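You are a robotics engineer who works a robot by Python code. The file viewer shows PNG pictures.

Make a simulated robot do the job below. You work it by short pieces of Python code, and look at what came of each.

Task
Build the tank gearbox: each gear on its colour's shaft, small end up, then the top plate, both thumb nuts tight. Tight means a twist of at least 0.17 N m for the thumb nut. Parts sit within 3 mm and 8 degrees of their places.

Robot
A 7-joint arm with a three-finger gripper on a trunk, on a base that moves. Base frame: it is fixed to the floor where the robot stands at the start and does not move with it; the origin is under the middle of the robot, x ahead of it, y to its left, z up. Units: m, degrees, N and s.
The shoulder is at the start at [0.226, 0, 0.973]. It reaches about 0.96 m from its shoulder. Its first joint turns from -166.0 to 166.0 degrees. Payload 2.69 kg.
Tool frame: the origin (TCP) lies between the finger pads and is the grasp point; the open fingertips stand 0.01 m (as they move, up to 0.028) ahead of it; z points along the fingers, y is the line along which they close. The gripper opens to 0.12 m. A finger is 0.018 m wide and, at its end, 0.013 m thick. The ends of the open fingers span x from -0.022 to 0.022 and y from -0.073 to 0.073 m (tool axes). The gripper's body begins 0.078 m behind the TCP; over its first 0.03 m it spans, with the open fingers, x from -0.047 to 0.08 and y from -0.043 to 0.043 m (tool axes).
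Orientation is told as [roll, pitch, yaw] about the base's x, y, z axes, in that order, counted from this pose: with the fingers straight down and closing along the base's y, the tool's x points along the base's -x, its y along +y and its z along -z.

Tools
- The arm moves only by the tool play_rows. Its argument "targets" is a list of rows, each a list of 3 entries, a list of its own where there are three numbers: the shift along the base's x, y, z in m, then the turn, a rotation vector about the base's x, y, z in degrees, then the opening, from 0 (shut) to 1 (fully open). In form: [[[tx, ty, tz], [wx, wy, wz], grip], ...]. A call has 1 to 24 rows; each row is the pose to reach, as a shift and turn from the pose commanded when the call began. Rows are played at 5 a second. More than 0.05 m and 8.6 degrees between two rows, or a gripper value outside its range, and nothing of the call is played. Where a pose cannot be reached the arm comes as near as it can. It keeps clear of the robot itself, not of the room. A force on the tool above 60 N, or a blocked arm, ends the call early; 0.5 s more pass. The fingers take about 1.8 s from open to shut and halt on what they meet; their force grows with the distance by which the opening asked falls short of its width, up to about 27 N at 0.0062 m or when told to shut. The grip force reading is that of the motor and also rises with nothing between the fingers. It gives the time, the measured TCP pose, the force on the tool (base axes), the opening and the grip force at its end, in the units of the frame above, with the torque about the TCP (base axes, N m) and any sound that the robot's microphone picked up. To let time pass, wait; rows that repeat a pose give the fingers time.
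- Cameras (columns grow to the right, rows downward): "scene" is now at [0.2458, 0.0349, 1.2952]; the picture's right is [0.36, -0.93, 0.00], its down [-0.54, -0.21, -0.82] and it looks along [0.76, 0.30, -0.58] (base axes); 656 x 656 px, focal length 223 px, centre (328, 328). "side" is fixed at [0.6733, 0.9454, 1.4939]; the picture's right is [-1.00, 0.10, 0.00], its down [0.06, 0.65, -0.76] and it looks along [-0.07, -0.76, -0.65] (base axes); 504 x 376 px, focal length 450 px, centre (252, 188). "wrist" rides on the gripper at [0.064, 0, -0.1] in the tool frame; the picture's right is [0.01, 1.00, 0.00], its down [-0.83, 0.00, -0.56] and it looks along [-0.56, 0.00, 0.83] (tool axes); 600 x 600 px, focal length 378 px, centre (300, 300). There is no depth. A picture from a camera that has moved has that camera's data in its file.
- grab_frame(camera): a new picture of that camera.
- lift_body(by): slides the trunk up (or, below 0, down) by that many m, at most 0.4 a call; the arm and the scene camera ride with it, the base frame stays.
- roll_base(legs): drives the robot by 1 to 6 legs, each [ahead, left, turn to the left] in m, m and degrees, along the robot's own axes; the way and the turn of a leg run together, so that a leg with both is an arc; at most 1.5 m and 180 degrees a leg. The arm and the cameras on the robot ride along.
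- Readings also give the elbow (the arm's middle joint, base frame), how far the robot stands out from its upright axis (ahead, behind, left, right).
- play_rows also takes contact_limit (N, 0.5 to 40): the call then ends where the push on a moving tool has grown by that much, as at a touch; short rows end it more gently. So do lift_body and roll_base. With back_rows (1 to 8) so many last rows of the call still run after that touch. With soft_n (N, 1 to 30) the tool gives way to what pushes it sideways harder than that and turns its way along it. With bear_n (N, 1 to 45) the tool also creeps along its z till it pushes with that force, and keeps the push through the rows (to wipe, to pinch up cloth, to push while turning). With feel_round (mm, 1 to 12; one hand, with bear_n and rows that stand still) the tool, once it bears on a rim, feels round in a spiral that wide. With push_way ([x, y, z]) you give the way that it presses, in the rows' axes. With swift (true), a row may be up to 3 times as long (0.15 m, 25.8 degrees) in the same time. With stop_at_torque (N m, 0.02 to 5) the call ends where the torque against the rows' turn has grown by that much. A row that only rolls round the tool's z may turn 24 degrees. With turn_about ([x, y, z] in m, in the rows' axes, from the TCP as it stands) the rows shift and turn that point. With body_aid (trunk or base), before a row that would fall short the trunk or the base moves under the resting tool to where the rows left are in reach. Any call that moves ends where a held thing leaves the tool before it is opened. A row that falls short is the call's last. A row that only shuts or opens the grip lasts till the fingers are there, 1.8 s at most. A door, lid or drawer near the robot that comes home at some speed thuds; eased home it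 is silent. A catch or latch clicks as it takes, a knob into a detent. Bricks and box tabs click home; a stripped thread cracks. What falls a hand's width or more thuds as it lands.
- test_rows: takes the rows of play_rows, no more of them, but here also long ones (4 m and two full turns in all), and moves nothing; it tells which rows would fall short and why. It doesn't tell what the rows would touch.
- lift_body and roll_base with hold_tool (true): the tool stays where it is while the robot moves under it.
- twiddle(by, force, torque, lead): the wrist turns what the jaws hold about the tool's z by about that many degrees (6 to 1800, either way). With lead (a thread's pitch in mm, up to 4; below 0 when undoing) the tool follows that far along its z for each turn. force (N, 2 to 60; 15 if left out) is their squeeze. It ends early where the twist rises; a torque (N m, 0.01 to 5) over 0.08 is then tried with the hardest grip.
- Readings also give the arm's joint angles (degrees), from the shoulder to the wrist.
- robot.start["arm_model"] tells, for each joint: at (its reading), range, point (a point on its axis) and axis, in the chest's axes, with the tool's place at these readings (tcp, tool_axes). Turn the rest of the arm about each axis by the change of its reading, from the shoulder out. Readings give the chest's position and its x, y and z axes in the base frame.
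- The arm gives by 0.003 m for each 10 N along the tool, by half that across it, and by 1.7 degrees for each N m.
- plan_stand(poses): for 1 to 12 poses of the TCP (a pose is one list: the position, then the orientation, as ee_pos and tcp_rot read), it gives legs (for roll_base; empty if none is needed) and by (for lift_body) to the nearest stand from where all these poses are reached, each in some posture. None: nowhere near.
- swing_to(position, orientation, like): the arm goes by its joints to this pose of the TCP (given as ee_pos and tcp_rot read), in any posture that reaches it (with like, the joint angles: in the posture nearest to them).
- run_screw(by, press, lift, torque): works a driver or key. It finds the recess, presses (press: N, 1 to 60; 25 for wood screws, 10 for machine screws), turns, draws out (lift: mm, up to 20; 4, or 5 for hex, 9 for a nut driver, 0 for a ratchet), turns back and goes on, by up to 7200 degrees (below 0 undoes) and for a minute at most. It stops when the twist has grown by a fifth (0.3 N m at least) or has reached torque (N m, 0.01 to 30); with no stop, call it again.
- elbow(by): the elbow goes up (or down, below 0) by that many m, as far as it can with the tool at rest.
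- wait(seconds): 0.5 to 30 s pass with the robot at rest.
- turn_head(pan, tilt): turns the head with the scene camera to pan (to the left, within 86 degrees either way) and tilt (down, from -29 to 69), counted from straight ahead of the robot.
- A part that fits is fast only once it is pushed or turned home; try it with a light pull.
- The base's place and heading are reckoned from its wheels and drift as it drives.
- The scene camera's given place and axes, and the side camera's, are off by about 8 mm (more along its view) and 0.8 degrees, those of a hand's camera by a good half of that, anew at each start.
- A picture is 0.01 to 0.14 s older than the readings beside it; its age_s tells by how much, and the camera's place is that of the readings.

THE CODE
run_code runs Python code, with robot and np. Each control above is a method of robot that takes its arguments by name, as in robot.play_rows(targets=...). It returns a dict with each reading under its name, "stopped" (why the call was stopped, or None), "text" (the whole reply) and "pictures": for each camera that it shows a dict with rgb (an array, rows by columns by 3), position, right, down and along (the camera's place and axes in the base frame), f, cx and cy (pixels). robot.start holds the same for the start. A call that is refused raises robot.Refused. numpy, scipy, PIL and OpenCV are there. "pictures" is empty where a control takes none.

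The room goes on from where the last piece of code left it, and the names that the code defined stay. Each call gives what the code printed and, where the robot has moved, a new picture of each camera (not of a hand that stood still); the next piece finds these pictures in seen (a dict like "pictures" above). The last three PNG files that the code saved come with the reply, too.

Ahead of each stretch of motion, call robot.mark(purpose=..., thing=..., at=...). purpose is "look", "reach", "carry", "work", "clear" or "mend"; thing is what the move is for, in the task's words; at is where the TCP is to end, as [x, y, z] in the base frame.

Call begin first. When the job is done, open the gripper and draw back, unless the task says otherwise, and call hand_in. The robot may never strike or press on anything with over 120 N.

Request:
begin()

```text
The code runs in /workdir/runs/start0.
t: 0.0
ee_pos: [0.3353, 0.3404, 1.0815]
tcp_rot: [0.0, -0.1, 0.0]
contact_force: [-0.7, 0.1, 0.4]
moment: [-0.01, -0.02, 0.02]
finger_gap: 0.1201
grip_force: 0.0
joint angles: [-7.4, 119.8, -55.3, 104.6, -49.7, 110.6, -50.9]
elbow: [0.5236, 0.0687, 1.1687]
trunk travel left (down, up): [-0.55, 0.063]
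robot x, y, heading: [0.0029, 0.0024, 0.0]
stands out: [0.599, 0.306, 0.421, 0.306]
chest position: [0.1271, 0.0013, 0.9733]
chest axes: [[1.0, 0.0, 0.0], [0.0, 1.0, 0.0], [0.0, 0.0, 1.0]]
head pan, tilt: [21.2, 35.4]
at 0 s; pictures: scene, wrist, side
```

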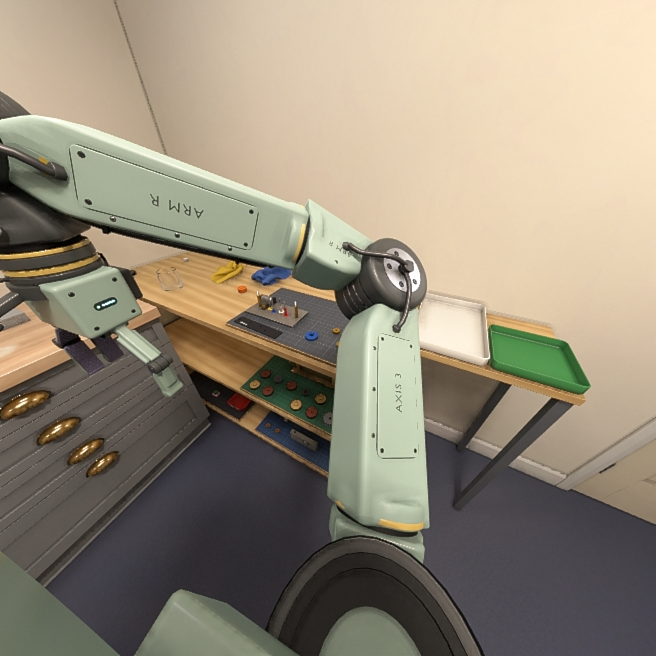

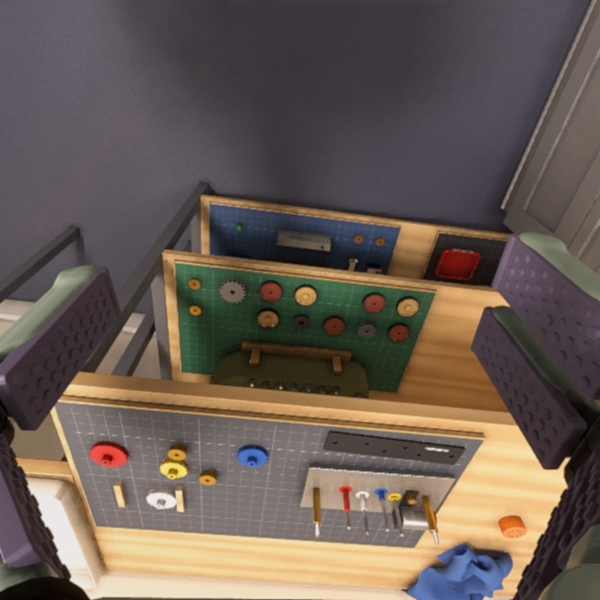

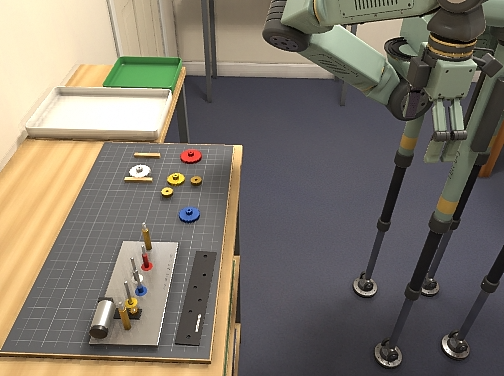

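```python
from PIL import Image
import cv2, json
for k,v in robot.start.items():
    if k not in('pictures',): print(k, v)
P0=robot.start['pictures']
for k,v in P0.items():
    print(k,{a:b for a,b in v.items() if a!='rgb'})
def crop(p,box,s,name):
    im=Image.fromarray(p['rgb'] if isinstance(p,dict) else p).crop(box)
    im=im.resize((int(im.width*s),int(im.height*s)),Image.LANCZOS); im.save(name)
crop(P0['side'],(70,130,250,370),5,'a.png')
crop(P0['wrist'],(60,400,500,570),3,'b.png')
crop(P0['scene'],(200,260,360,370),7,'c.png')
```

```text
stopped None
text t: 0.0
ee_pos: [0.3353, 0.3404, 1.0815]
tcp_rot: [0.0, -0.1, 0.0]
contact_force: [-0.7, 0.1, 0.4]
moment: [-0.01, -0.02, 0.02]
finger_gap: 0.1201
grip_force: 0.0
joint angles: [-7.4, 119.8, -55.3, 104.6, -49.7, 110.6, -50.9]
elbow: [0.5236, 0.0687, 1.1687]
trunk travel left (down, up): [-0.55, 0.063]
robot x, y, heading: [0.0029, 0.0024, 0.0]
stands out: [0.599, 0.306, 0.421, 0.306]
chest position: [0.1271, 0.0013, 0.9733]
chest axes: [[1.0, 0.0, 0.0], [0.0, 1.0, 0.0], [0.0, 0.0, 1.0]]
head pan, tilt: [21.2, 35.4]
t 0.0
ee_pos [0.3353, 0.3404, 1.0815]
tcp_rot [0.0, -0.1, 0.0]
contact_force [-0.7, 0.1, 0.4]
moment [-0.01, -0.02, 0.02]
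finger_gap 0.1201
grip_force 0.0
joint angles [-7.4, 119.8, -55.3, 104.6, -49.7, 110.6, -50.9]
elbow [0.5236, 0.0687, 1.1687]
trunk travel left (down, up) [-0.55, 0.063]
robot x, y, heading [0.0029, 0.0024, 0.0]
stands out [0.599, 0.306, 0.421, 0.306]
chest position [0.1271, 0.0013, 0.9733]
chest axes [[1.0, 0.0, 0.0], [0.0, 1.0, 0.0], [0.0, 0.0, 1.0]]
head pan, tilt [21.2, 35.4]
arm_model {'at': [-7.36, 119.77, -55.33, 104.62, -49.7, 110.63, -50.92], 'range': [[-164.0, 164.0], [-66.0, 124.0], [-147.0, 147.0], [2.0, 147.0], [-164.0, 164.0], [-115.0, 115.0], [-172.0, 172.0]], 'point': [[0.1, 0.0, 0.1], [0.1, 0.0, 0.0], [0.193, 0.012, 0.0536], [0.3963, 0.0675, 0.1961], [0.3543, 0.1619, 0.2581], [0.2098, 0.3397, 0.3444], [0.2098, 0.3397, 0.2744]], 'axis': [[0.0, 0.0, -1.0], [0.1281, -0.9918, 0.0], [0.8609, 0.1112, 0.4965], [-0.3321, -0.6164, 0.714], [-0.5902, 0.7263, 0.3525], [-0.776, -0.6308, 0.0004], [-0.0004, -0.0001, -1.0]], 'slides': [False, False, False, False, False, False, False], 'tcp': [0.2097, 0.3397, 0.109], 'tool_axes': [[-1.0, -0.0004, 0.0004], [-0.0004, 1.0, -0.0001], [-0.0004, -0.0001, -1.0]]}
scene {'position': array([0.2458, 0.0349, 1.2952]), 'right': array([ 0.3621, -0.9321,  0.    ]), 'down': array([-0.5399, -0.2097, -0.8152]), 'along': array([ 0.7599,  0.2952, -0.5792]), 'f': 222.6, 'cx': 328.0, 'cy': 328.0, 'age_s': 0.019}
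wrist {'position': array([0.2711, 0.3399, 1.1826]), 'right': array([-0.0057,  1.    ,  0.0015]), 'down': array([0.8314, 0.0039, 0.5557]), 'along': array([ 0.5557,  0.0044, -0.8314]), 'f': 378.3, 'cx': 300.0, 'cy': 300.0, 'age_s': 0.021}
side {'position': array([0.6733, 0.9454, 1.4939]), 'right': array([-0.9954,  0.0956,  0.    ]), 'down': array([ 0.0622,  0.648 , -0.7591]), 'along': array([-0.0726, -0.7557, -0.6509]), 'f': 450.1, 'cx': 252.0, 'cy': 188.0, 'age_s': 0.046}
at 0 s; pictures: a.png, b.png, c.png
```

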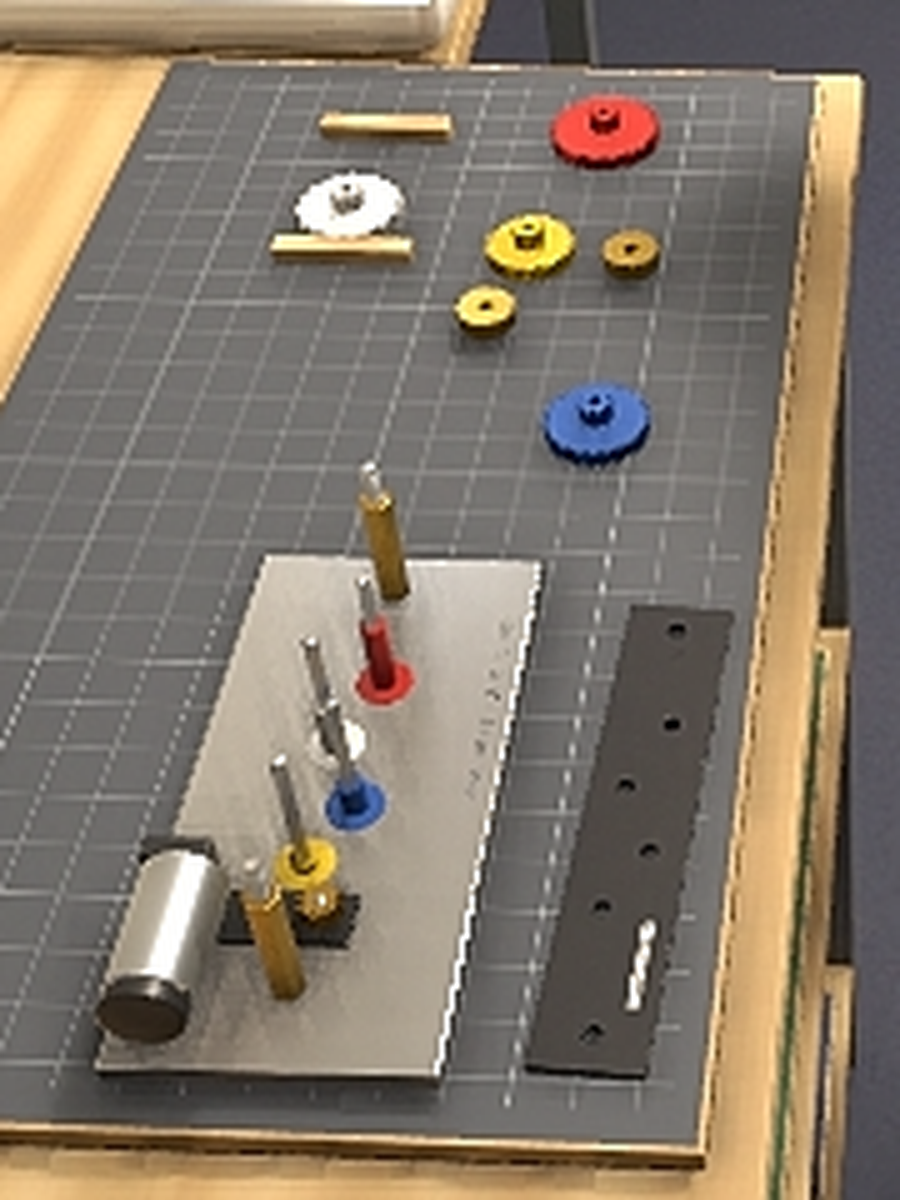

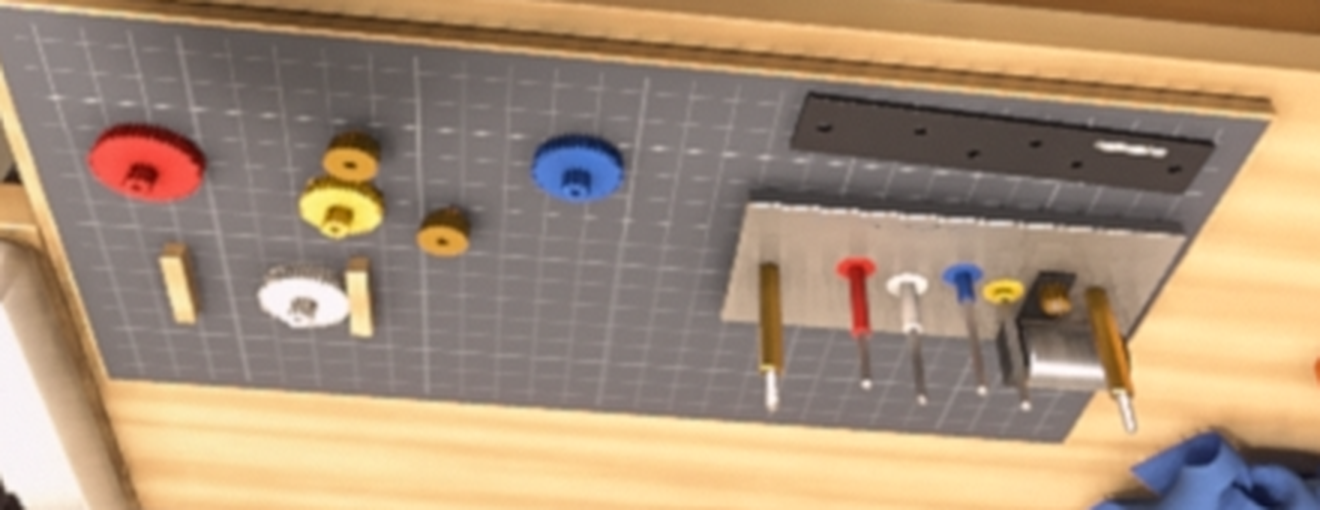

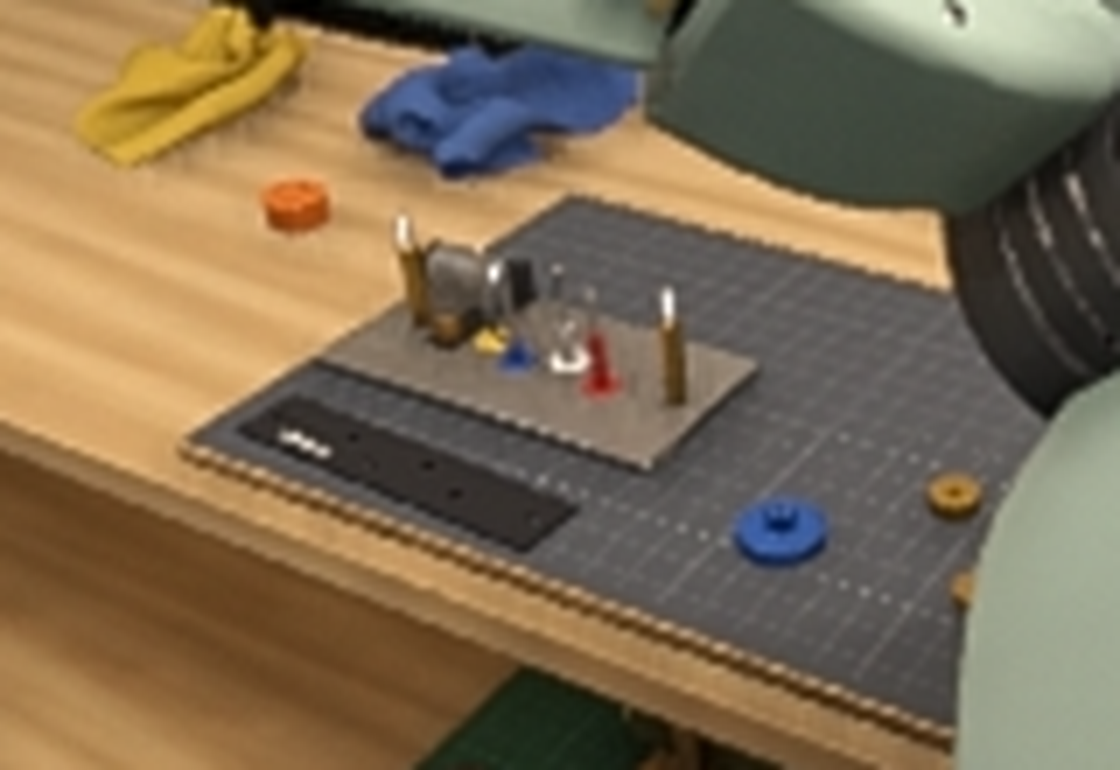

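```python
def ray(p,u,v):
    d=np.array(p['along'])+np.array(p['right'])*(u-p['cx'])/p['f']+np.array(p['down'])*(v-p['cy'])/p['f']
    return np.array(p['position'],float), d/np.linalg.norm(d)
def tri(obs):
    A=np.zeros((3,3));b=np.zeros(3);R=[]
    for p,u,v in obs:
        o,d=ray(p,u,v);M=np.eye(3)-np.outer(d,d);A+=M;b+=M@o;R.append((o,M))
    x=np.linalg.solve(A,b)
    return x,[round(float(np.linalg.norm(M@(x-o)))*1000,1) for o,M in R]
def onz(p,u,v,z):
    o,d=ray(p,u,v);return o+d*(z-o[2])/d[2]
def proj(p,X):
    d=np.array(X)-p['position'];z=d@p['along']
    return np.array([p['cx']+p['f']*(d@p['right'])/z,p['cy']+p['f']*(d@p['down'])/z])
np.set_printoptions(precision=4,suppress=True,linewidth=150)
S=lambda u,v:(P0['side'],70+u/5,130+v/5)
W=lambda u,v:(P0['wrist'],60+u/3,400+v/3)
C=lambda u,v:(P0['scene'],200+u/7,260+v/7)
pts={'red':[S(605,112),W(140,186)],'yel':[S(528,228),W(337,226)],'white':[S(346,189),W(302,311)],'blue':[S(596,401),W(576,189),C(782,508)],
'nutA':[S(630,248),W(350,164)],'nutB':[S(486,306),W(443,241),C(955,492)],
'studR':[S(371,466),W(772,405),C(669,292)],'studL':[S(252,865),W(1131,428),C(402,219)],
'sh_red':[S(364,581),W(866,384)],'sh_white':[S(310,642),W(922,400)],'sh_blue':[S(329,705),W(981,390)],'sh_yel':[S(279,760),W(1025,405)],
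'r_red':[S(384,681),W(856,268),C(602,384)],'r_white':[S(336,741),W(906,285),C(569,360)],'r_blue':[S(355,805),W(962,275),C(517,358)],'r_yel':[S(305,862),W(1003,291),C(490,341)],
'h1':[S(677,630),W(824,128)],'h2':[S(672,724),W(920,131)],'h3':[S(626,785),W(973,153)],'h4':[S(649,850),W(1035,144)],'h5':[S(602,906),W(1076,165)],'h6':[S(592,1031),W(1174,169)],
'matc':[S(700,1143),W(1268,117),C(186,445)],'basec':[S(542,562),W(752,204),C(650,463)],'basec2':[S(441,1075),W(1184,236),C(318,358)],
'barA1':[S(452,122),W(174,250)],'barA2':[S(322,120),W(184,322)],'barB1':[S(412,244),W(358,265)],'barB2':[S(272,243),W(362,335)]}
for k,o in pts.items():
    print(k,*tri(o[:2]), *(tri(o) if len(o)>2 else []))
```

```text
red [0.734  0.0858 0.8786] [3.4, 3.4]
yel [0.7672 0.1673 0.8773] [3.3, 3.3]
white [0.8483 0.1328 0.8756] [1.2, 1.2]
blue [0.737  0.2804 0.8776] [3.7, 3.7] [0.7384 0.2817 0.8812] [6.0, 3.5, 5.9]
nutA [0.7234 0.1805 0.8741] [3.9, 3.9]
nutB [0.7838 0.2139 0.8744] [3.7, 3.7] [0.7841 0.2158 0.8778] [5.3, 3.8, 4.5]
studR [0.8093 0.3685 0.9355] [3.5, 3.5] [0.8098 0.3693 0.9378] [4.8, 2.9, 3.5]
studL [0.8306 0.5328 0.9354] [3.7, 3.7] [0.8307 0.5336 0.9376] [4.6, 3.5, 2.8]
sh_red [0.8101 0.4121 0.9254] [4.6, 4.6]
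sh_white [0.8252 0.4386 0.9257] [4.0, 4.0]
sh_blue [0.8168 0.465  0.925 ] [4.3, 4.3]
sh_yel [0.8298 0.4867 0.9258] [4.0, 4.0]
r_red [0.8111 0.4125 0.8719] [3.5, 3.5] [0.8114 0.4137 0.875 ] [4.9, 3.6, 4.0]
r_white [0.8253 0.4384 0.8726] [3.5, 3.5] [0.825  0.4399 0.876 ] [4.5, 4.1, 3.8]
r_blue [0.8167 0.4655 0.8721] [3.7, 3.7] [0.8169 0.4667 0.8755] [5.1, 3.9, 4.2]
r_yel [0.8307 0.4876 0.8726] [3.5, 3.5] [0.8297 0.4893 0.8757] [3.7, 4.5, 3.0]
h1 [0.7084 0.3921 0.8655] [4.5, 4.5]
h2 [0.711  0.4353 0.8652] [4.4, 4.4]
h3 [0.7269 0.4608 0.8656] [4.0, 4.0]
h4 [0.7195 0.4881 0.8658] [4.3, 4.3]
h5 [0.7348 0.5091 0.8663] [4.1, 4.1]
h6 [0.7375 0.5547 0.8666] [3.9, 3.9]
matc [0.7058 0.5919 0.8615] [4.4, 4.4] [0.7075 0.5915 0.8621] [6.1, 2.9, 3.4]
basec [0.7571 0.3604 0.872 ] [3.8, 3.8] [0.7589 0.3602 0.8739] [6.0, 2.3, 4.8]
basec2 [0.7824 0.5681 0.8719] [4.2, 4.2] [0.7837 0.5681 0.8734] [5.7, 3.0, 3.4]
barA1 [0.8057 0.0765 0.8684] [1.3, 1.3]
barA2 [0.8668 0.0678 0.8698] [3.2, 3.2]
barB1 [0.8182 0.1647 0.8683] [1.8, 1.8]
barB2 [0.8796 0.1577 0.8697] [3.2, 3.2]
at 0 s; pictures: none, as the robot has not moved
```

```python
sc=P0['scene']
print('cabinet floor',onz(sc,210,423,0),onz(sc,45,585,0))
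print('cabinet corner',tri([(sc,210,423),(P0['wrist'],503,210)]))
for z in (0.85,0.9): print('cab top',onz(sc,158,312,z),onz(sc,0,392,z))
print('bench edge',onz(sc,583,403,0.85),onz(sc,330,372,0.85),onz(P0['side'],241,146,0.855),onz(P0['side'],233,370,0.855))
print('leg',onz(sc,457,508,0))
poses=[[[0.767,0.167,0.88],[0,0,45]],[[0.734,0.086,0.88],[0,0,83]],[[0.848,0.133,0.88],[0,0,83]],[[0.83,0.533,0.93],[0,0,83]],[[0.83,0.533,1.0],[0,0,0]],[[0.72,0.47,0.87],[0,0,83]]]
try:
    r=robot.plan_stand(poses=[p[0]+p[1] for p in poses]);print(r)
except Exception as e:
    print(e)
    r=robot.plan_stand(poses=poses);print(r)
crop(P0['side'],(250,0,504,376),3,'a.png')
crop(P0['scene'],(0,200,260,460),4,'b.png')
```

```text
cabinet floor [0.7173 1.0126 0.    ] [-0.03    1.0896  0.    ]
cabinet corner (array([0.6994, 0.9849, 0.0348]), [5.0, 5.0])
cab top [0.6923 0.909  0.85  ] [0.2847 0.915  0.85  ]
cab top [0.6422 0.8108 0.9   ] [0.2803 0.8162 0.9   ]
bench edge [ 0.7634 -0.4048  0.85  ] [0.6405 0.1825 0.85  ] [0.6137 0.0439 0.855 ] [0.6697 0.6134 0.855 ]
leg [ 0.8034 -0.3987  0.    ]
{'stopped': None, 'text': 'legs: [[0.225, 0.225, 0.0]]\nby: 0.0', 'legs': [[0.225, 0.225, 0.0]], 'by': 0.0, 'pictures': {}}
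at 0 s; pictures: scene, wrist, side, a.png, b.png
```

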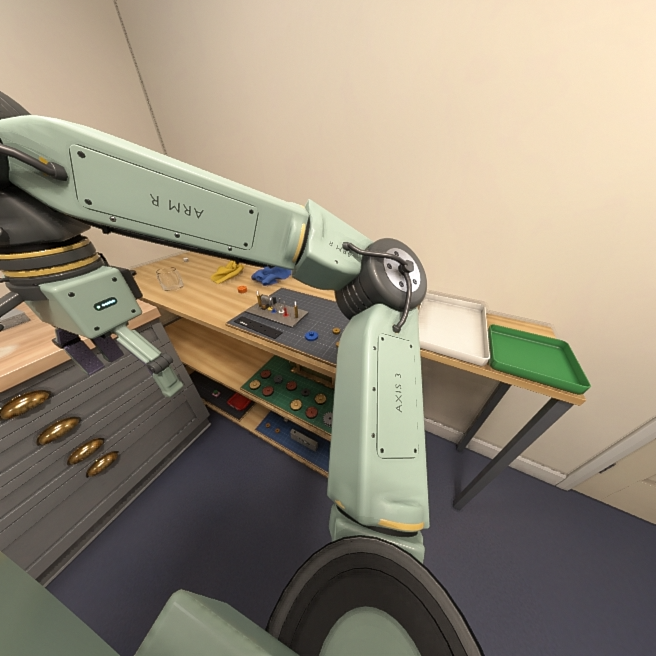

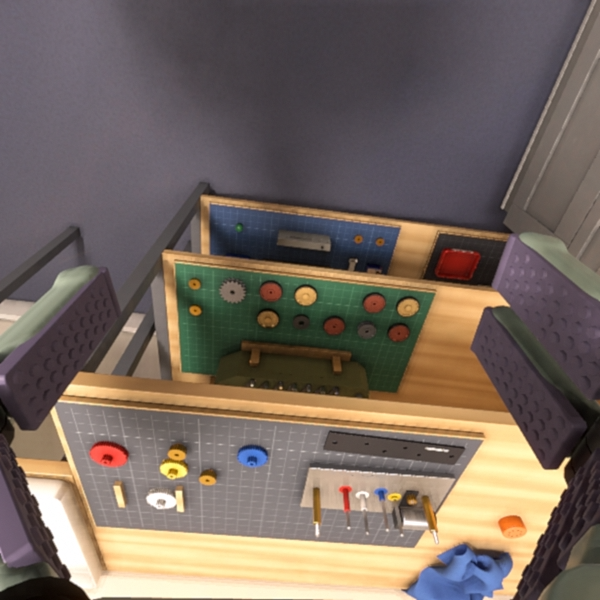

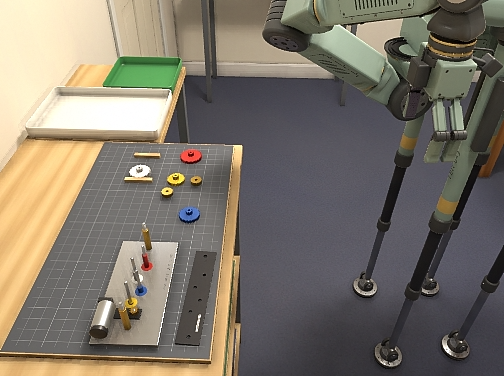

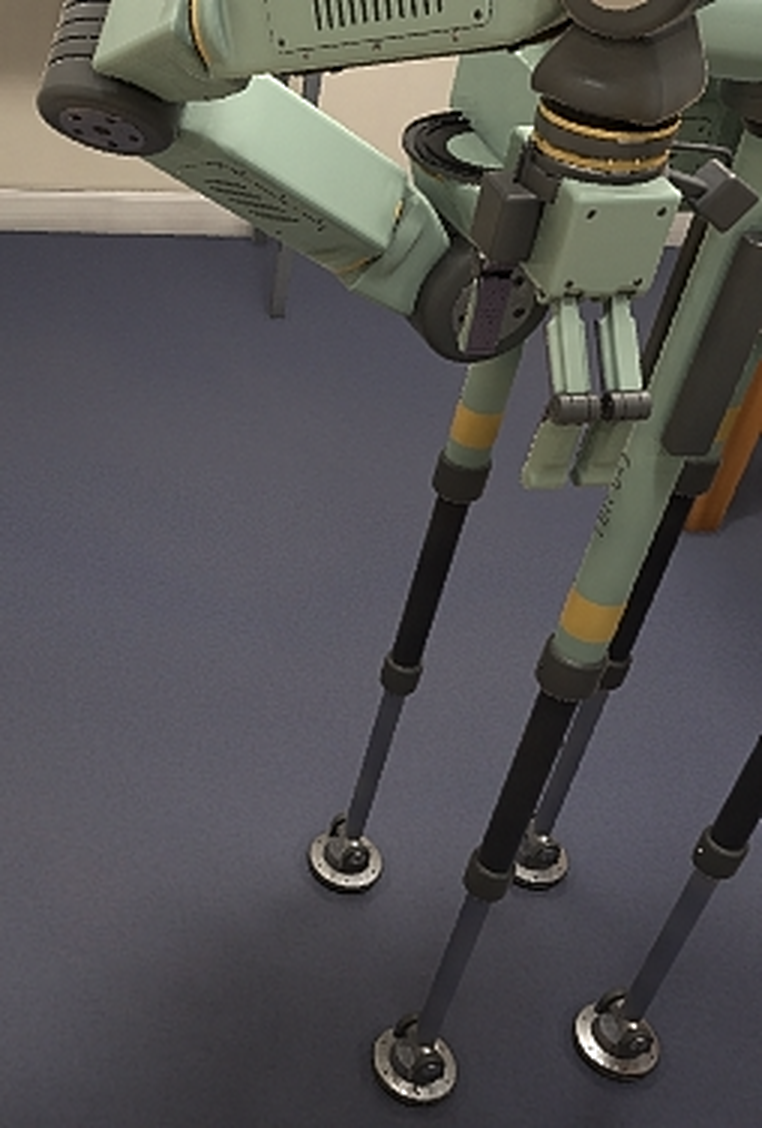

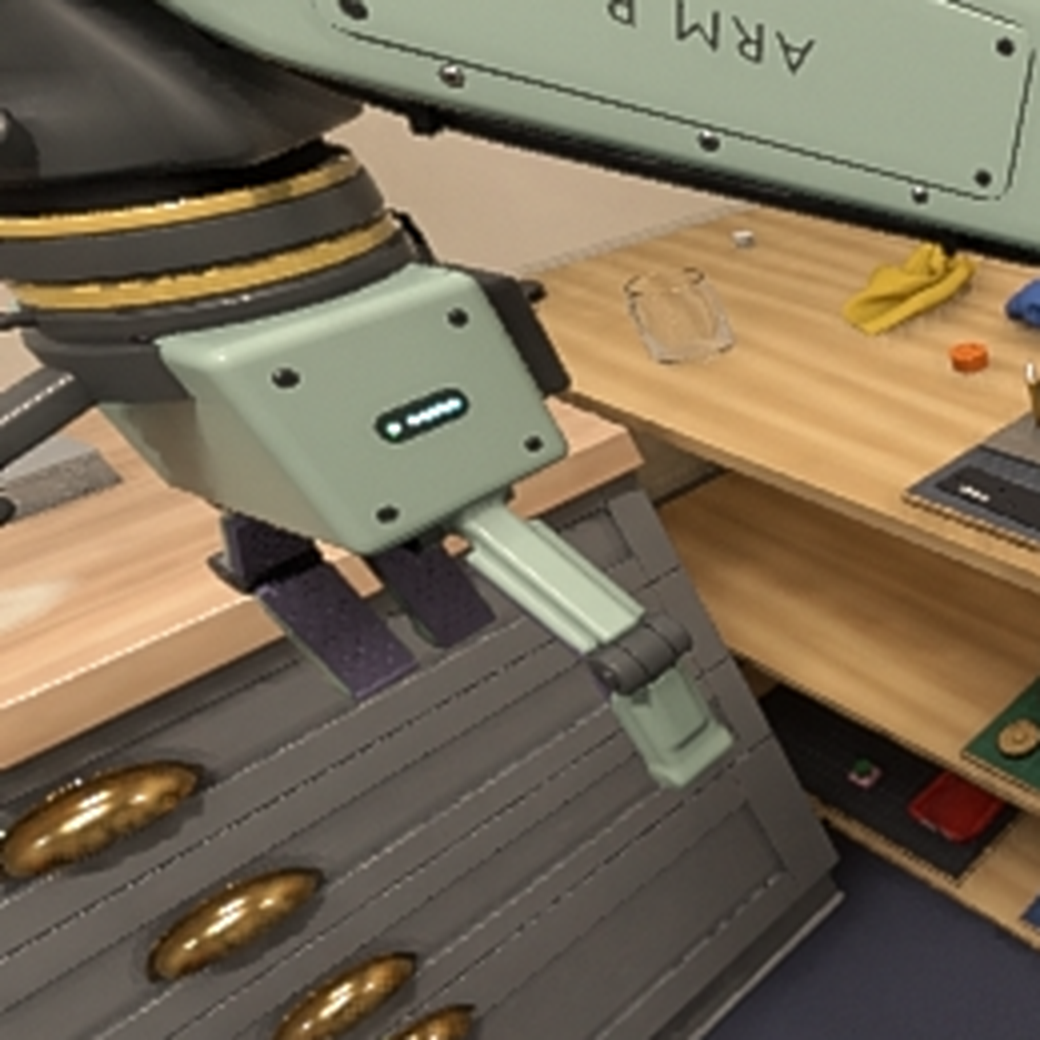

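```python
LOG=[]
def st(r):
    global last
    last=r
    print({k:r.get(k) for k in ('t','stopped','ee_pos','tcp_rot','contact_force','moment','finger_gap','grip_force','joint angles')})
robot.mark(purpose="reach",thing="yellow gear",at=[0.56,0.58,1.08])
r=robot.roll_base(legs=[[0.225,0.24,0.0]])
print(r['text']); last=r
```

```text
t: 2.7
ee_pos: [0.5665, 0.588, 1.0818]
tcp_rot: [0.0, 0.0, 0.4]
contact_force: [0.2, -0.4, 0.5]
moment: [0.02, 0.0, 0.03]
finger_gap: 0.1201
grip_force: 0.1
joint angles: [-7.4, 119.8, -55.3, 104.6, -49.7, 110.6, -50.9]
elbow: [0.7523, 0.3161, 1.1676]
trunk travel left (down, up): [-0.55, 0.063]
robot x, y, heading: [0.2303, 0.248, 0.6]
stands out: [0.599, 0.306, 0.421, 0.306]
chest position: [0.3586, 0.246, 0.9731]
chest axes: [[1.0, 0.0062, -0.0001], [-0.0062, 1.0, 0.0], [0.0001, 0.0, 1.0]]
head pan, tilt: [21.2, 35.4]
at 3 s; pictures: scene, wrist, side
```

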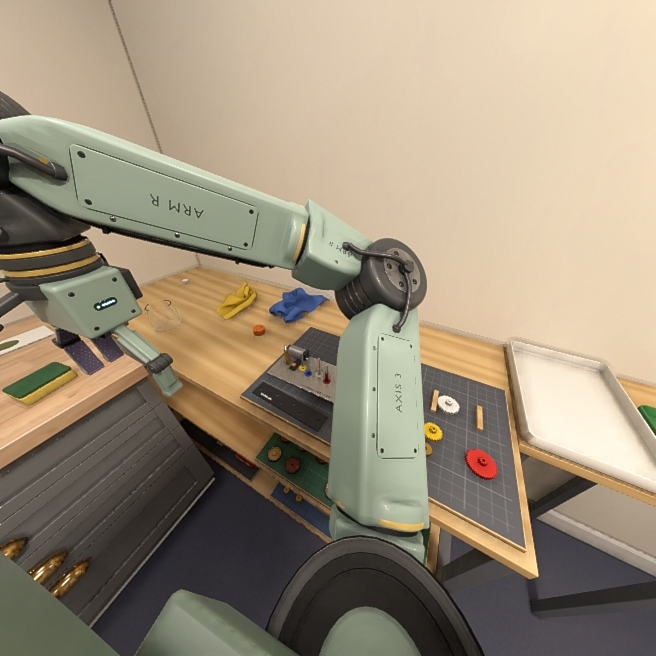

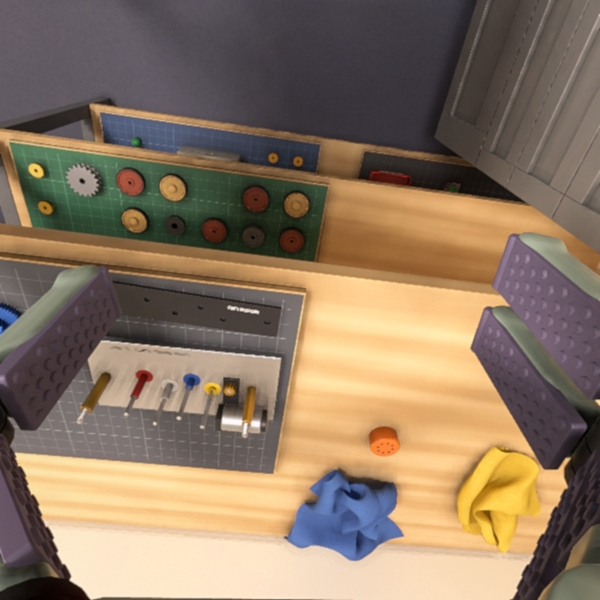

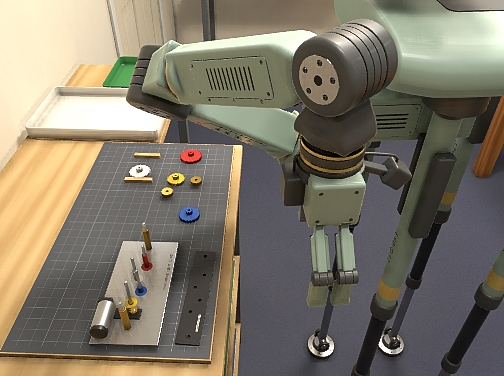

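```python
from scipy.spatial.transform import Rotation as Ro, Slerp
R0=np.diag([-1.,1,-1])
def Rof(rot): return Ro.from_euler('xyz',rot,degrees=True)
def toolR(rot): return Rof(rot).as_matrix()@R0
GR=1.0
def mkrows(vias,step=0.04,astep=8.0,start=None,minrows=1):
    # vias: list of (pos, rot, grip); relative to the measured pose
    p0=np.array(last['ee_pos']) if start is None else np.array(start[0]); r0=Rof(last['tcp_rot'] if start is None else start[1])
    rows=[];pp,rp,gp=p0,r0,GR
    for v in vias:
        p,rot,g=np.array(v[0],float),Rof(v[1]),v[2]
        s=v[3] if len(v)>3 else step
        ang=np.degrees((rot*rp.inv()).magnitude())
        n=max(minrows,int(np.ceil(np.linalg.norm(p-pp)/s-1e-6)),int(np.ceil(ang/astep-1e-6)))
        rv=(rot*rp.inv()).as_rotvec()
        for i in range(1,n+1):
            t=i/n
            ri=Ro.from_rotvec(rv*t)*rp
            rows.append([[float(x) for x in (pp+(p-pp)*t-p0)],[float(x) for x in (ri*r0.inv()).as_rotvec(degrees=True)],float(gp+(g-gp)*t)])
        pp,rp,gp=p,rot,g
    return rows
def play(rows,**kw):
    global GR,last
    r=robot.play_rows(targets=rows,**kw); GR=rows[-1][2]; st(r)
    extra=[l for l in r['text'].split('\n') if not l.startswith(('t:','ee_pos','tcp_rot','contact_force','moment','finger_gap','grip_force','joint ang','elbow','trunk tr','robot x','stands','chest','head pan'))]
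    if extra: print(extra)
    return r
def go(vias,step=0.04,astep=8.0,**kw):
    return play(mkrows(vias,step,astep),**kw)
SH={}
def shot(name,cam='wrist'):
    r=robot.grab_frame(camera=cam); p=dict(r['pictures'][cam])
    p['ee']=np.array(r.get('ee_pos',last['ee_pos']));p['rot']=np.array(r.get('tcp_rot',last['tcp_rot']));p['gap']=r.get('finger_gap',last['finger_gap'])
    SH[name]=p; return p
SH['w1']=dict(seen['wrist']);SH['w1']['ee']=np.array(last['ee_pos']);SH['w1']['rot']=np.array(last['tcp_rot'])
rows=mkrows([([0.70,0.51,1.02],[0,0,0],1.0),([0.765,0.455,0.985],[0,0,0],1.0)])
print(robot.test_rows(targets=rows)['text'])
robot.mark(purpose="look",thing="gearbox shafts, on the way to the yellow gear",at=[0.765,0.455,0.985])
r=play(rows)
p=shot('g1');print({a:b for a,b in p.items() if a!='rgb'})
crop(p,(100,60,500,400),3,'a.png')
```

```text
every row is in reach
{'t': 4.8, 'stopped': None, 'ee_pos': [0.7634, 0.4541, 0.9855], 'tcp_rot': [0.2, 0.2, 0.0], 'contact_force': [-0.4, -0.8, -0.2], 'moment': [-0.03, 0.01, 0.0], 'finger_gap': 0.1201, 'grip_force': 0.1, 'joint angles': [29.7, 108.9, -61.1, 115.4, -59.2, 105.7, -84.6]}
["joints allow a turn about the tool's z of: [260.0, -90.0]"]
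{'position': array([0.7002, 0.4517, 1.0867]), 'right': array([-0.0031,  1.    ,  0.0033]), 'down': array([0.8326, 0.0008, 0.5539]), 'along': array([ 0.5538,  0.0045, -0.8326]), 'f': 378.3, 'cx': 300.0, 'cy': 300.0, 'age_s': 0.028, 'ee': array([0.7634, 0.4541, 0.9855]), 'rot': array([0.2, 0.2, 0. ]), 'gap': 0.1201}
at 5 s; pictures: scene, wrist, side, a.png
```

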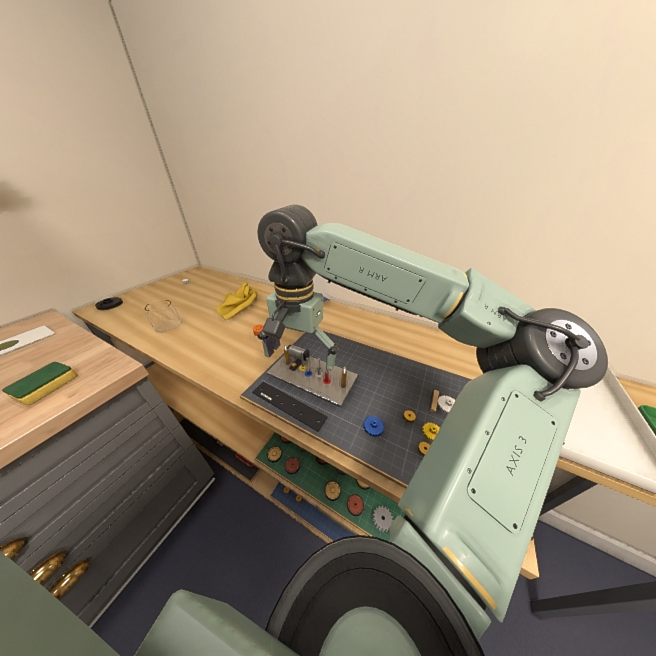

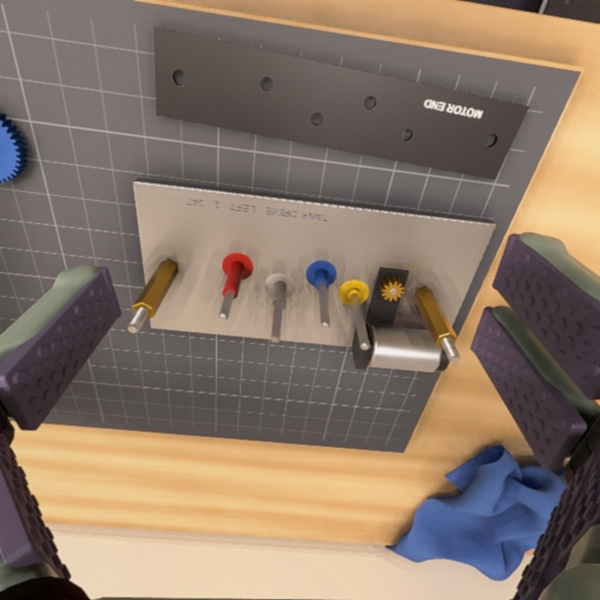

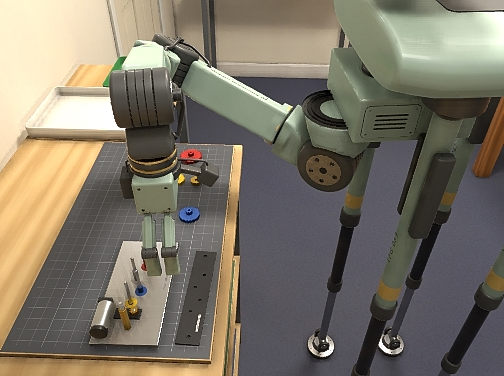

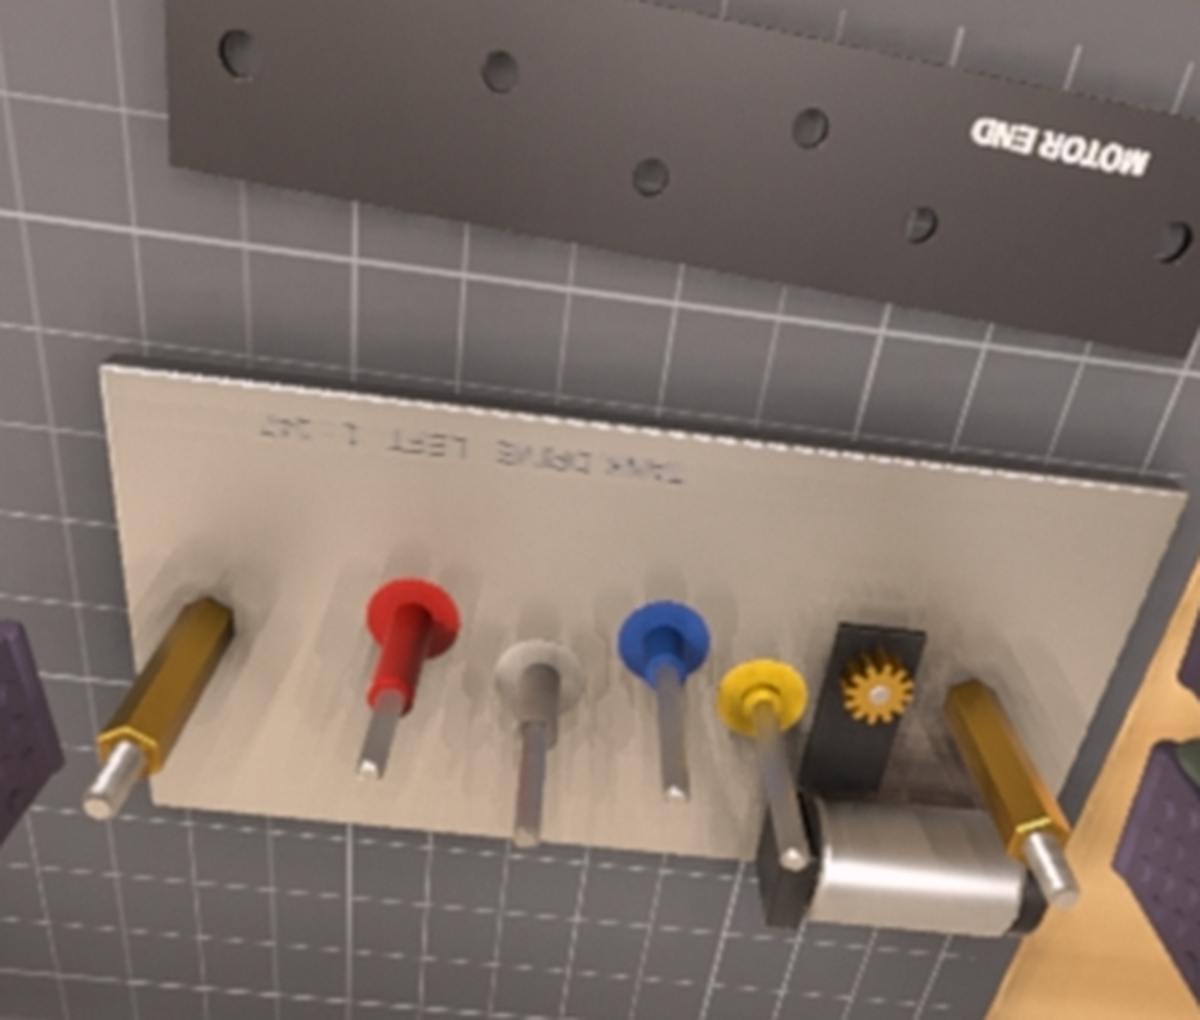

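```python
from PIL import ImageDraw
def zoom(p,box,s,name,marks=(),grid=10):
    im=Image.fromarray(p['rgb']).crop(box)
    im=im.resize((int(im.width*s),int(im.height*s)),Image.BICUBIC)
    d=ImageDraw.Draw(im)
    if grid:
        for u in range((box[0]//grid+1)*grid,box[2],grid):
            x=(u-box[0])*s; d.line([(x,0),(x,6)],fill=(0,255,0)); d.text((x+2,6),str(u),fill=(0,255,0))
        for v in range((box[1]//grid+1)*grid,box[3],grid):
            y=(v-box[1])*s; d.line([(0,y),(6,y)],fill=(0,255,0)); d.text((8,y-4),str(v),fill=(0,255,0))
    for m in marks:
        x=(m[0]-box[0])*s;y=(m[1]-box[1])*s
        d.line([(x-5,y),(x+5,y)],fill=(0,255,255));d.line([(x,y-5),(x,y+5)],fill=(0,255,255))
    im.save(name)
zoom(SH['g1'],(120,240,300,360),7,'a.png')
zoom(SH['g1'],(295,245,475,385),7,'b.png')
zoom(SH['w1'],(70,280,290,445),6,'c.png')
```

```text
at 5 s; pictures: a.png, b.png, c.png
```

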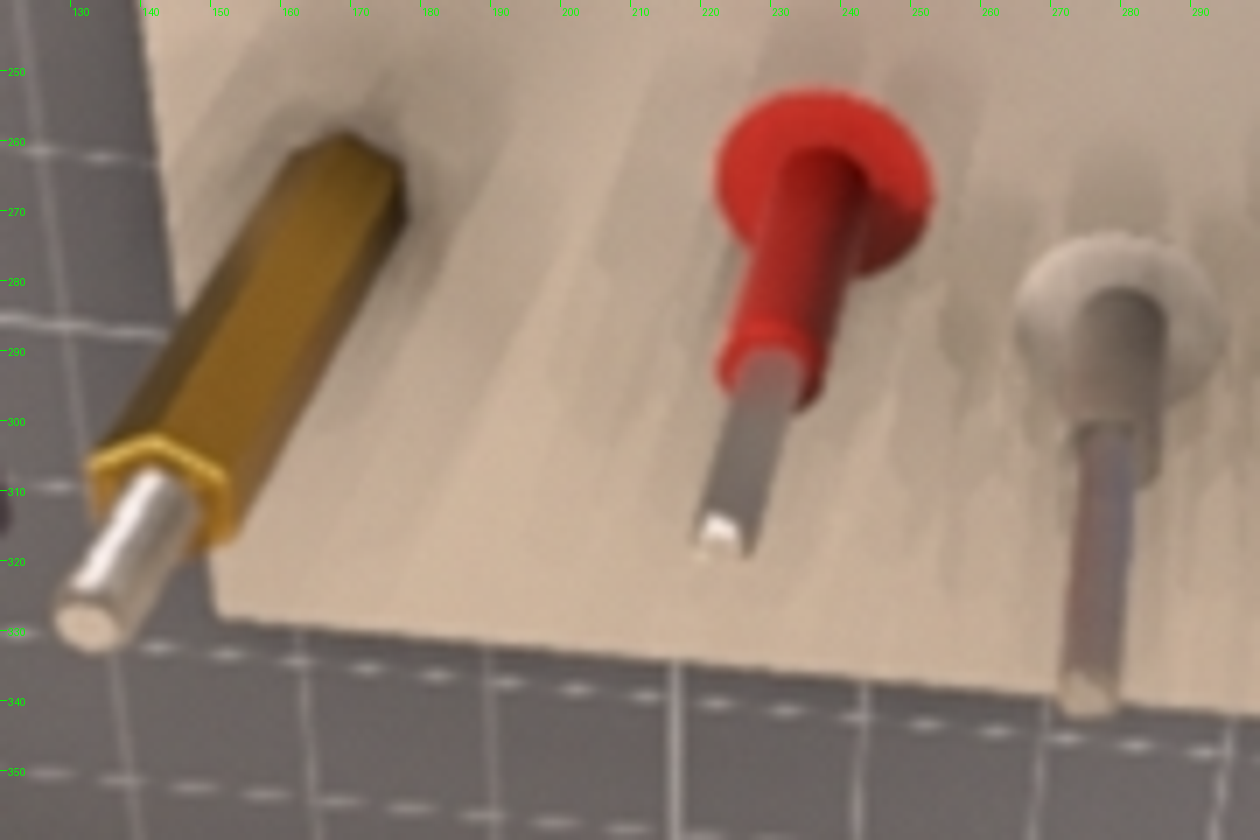

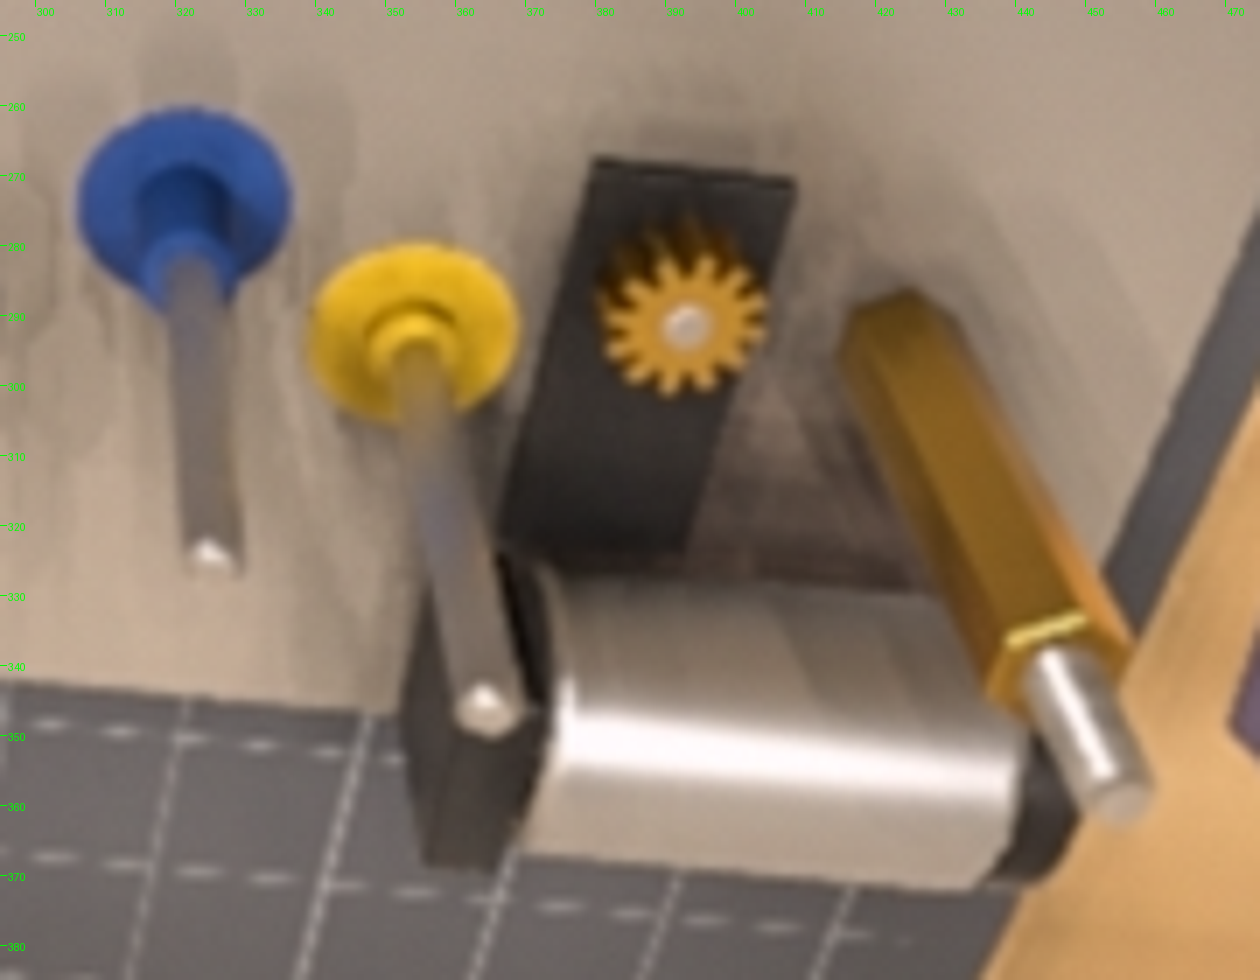

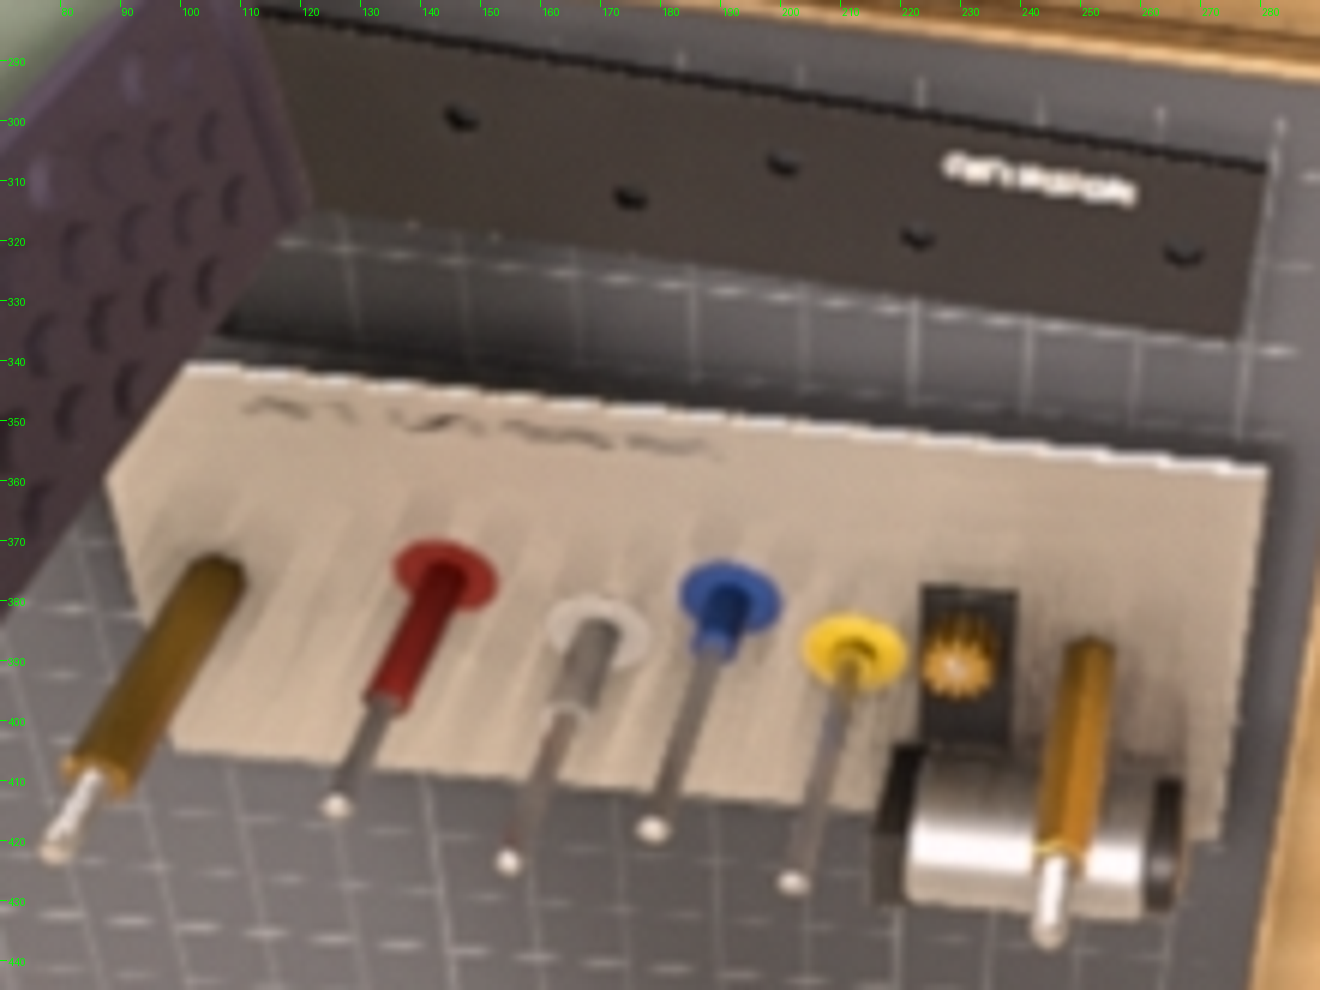

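```python
OBS={}
def add(name,shotname,box,s,d):
    for k,(x,y) in d.items(): OBS.setdefault(k,{})[shotname]=(box[0]+x/s,box[1]+y/s)
add(0,'g1',(120,240),7,{'studR':(89,626),'r_red':(825,184),'sp_red':(771,368),'sh_red':(720,545),'r_white':(1120,326),'sh_white':(1088,697),'soR':(161,492),'bc3':(218,616)})
add(0,'g1',(295,245),7,{'r_blue':(185,202),'sp_blue':(191,272),'sh_blue':(213,572),'r_yel':(414,334),'sp_yel':(414,352),'sh_yel':(490,715),'pin':(686,324),'studL':(1122,800),'soL':(1062,678),'brk1':(427,866),'brk2':(503,872)})
add(0,'w1',(70,280),6,{'studR':(55,852),'r_red':(446,576),'sp_red':(386,702),'sh_red':(336,807),'r_white':(598,631),'sp_white':(565,714),'sh_white':(507,863),'soR':(96,777),'bc3':(177,749),
 'r_blue':(731,599),'sp_blue':(713,648),'sh_blue':(653,830),'r_yel':(854,652),'sp_yel':(851,662),'sh_yel':(793,883),'pin':(956,668),'studL':(1047,937),'soL':(1058,858),'brk1':(874,905),'bc2':(1267,468),
 'h2':(461,121),'h3':(630,199),'h4':(783,166),'h5':(918,240),'h6':(1183,256)})
add(0,'g1',(100,60),3,{'h1':(238,53),'h2':(499,71),'h3':(650,177),'h4':(810,128),'h5':(920,224),'h6':(1171,242),'bc1':(103,367),'bc2':(1186,493)})
for k,o in OBS.items():
    if len(o)>1: print(k,*tri([(SH[s],*uv) for s,uv in o.items()]))
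```

```text
studR [0.8236 0.3643 0.9292] [0.2, 0.2]
r_red [0.8182 0.4119 0.869 ] [0.6, 0.6]
sp_red [0.8188 0.4114 0.8999] [0.6, 0.6]
sh_red [0.8207 0.4105 0.922 ] [0.7, 0.7]
r_white [0.8329 0.4387 0.8695] [1.1, 1.1]
sh_white [0.8333 0.4384 0.9243] [1.3, 1.3]
soR [0.8211 0.3655 0.9151] [0.2, 0.2]
bc3 [0.8732 0.3424 0.8642] [0.1, 0.1]
r_blue [0.8225 0.4663 0.8707] [0.9, 0.9]
sp_blue [0.8221 0.4661 0.8837] [1.0, 1.0]
sh_blue [0.8238 0.4656 0.9247] [1.4, 1.4]
r_yel [0.8361 0.4886 0.8718] [1.2, 1.2]
sp_yel [0.8367 0.4883 0.8738] [1.3, 1.3]
sh_yel [0.8372 0.488  0.9255] [1.6, 1.6]
pin [0.8274 0.5111 0.8837] [1.2, 1.2]
studL [0.8356 0.534  0.9373] [1.4, 1.4]
soL [0.836  0.5343 0.9215] [2.1, 2.1]
brk1 [0.8837 0.4911 0.8945] [1.3, 1.3]
bc2 [0.7875 0.5699 0.8712] [1.1, 1.1]
h2 [0.7151 0.4352 0.8654] [0.2, 0.2]
h3 [0.7312 0.461  0.8654] [0.5, 0.5]
h4 [0.7233 0.4885 0.8664] [0.5, 0.5]
h5 [0.7385 0.5099 0.8667] [0.6, 0.6]
h6 [0.7413 0.5557 0.8672] [0.7, 0.7]
at 5 s; pictures: none, as the robot has not moved
```

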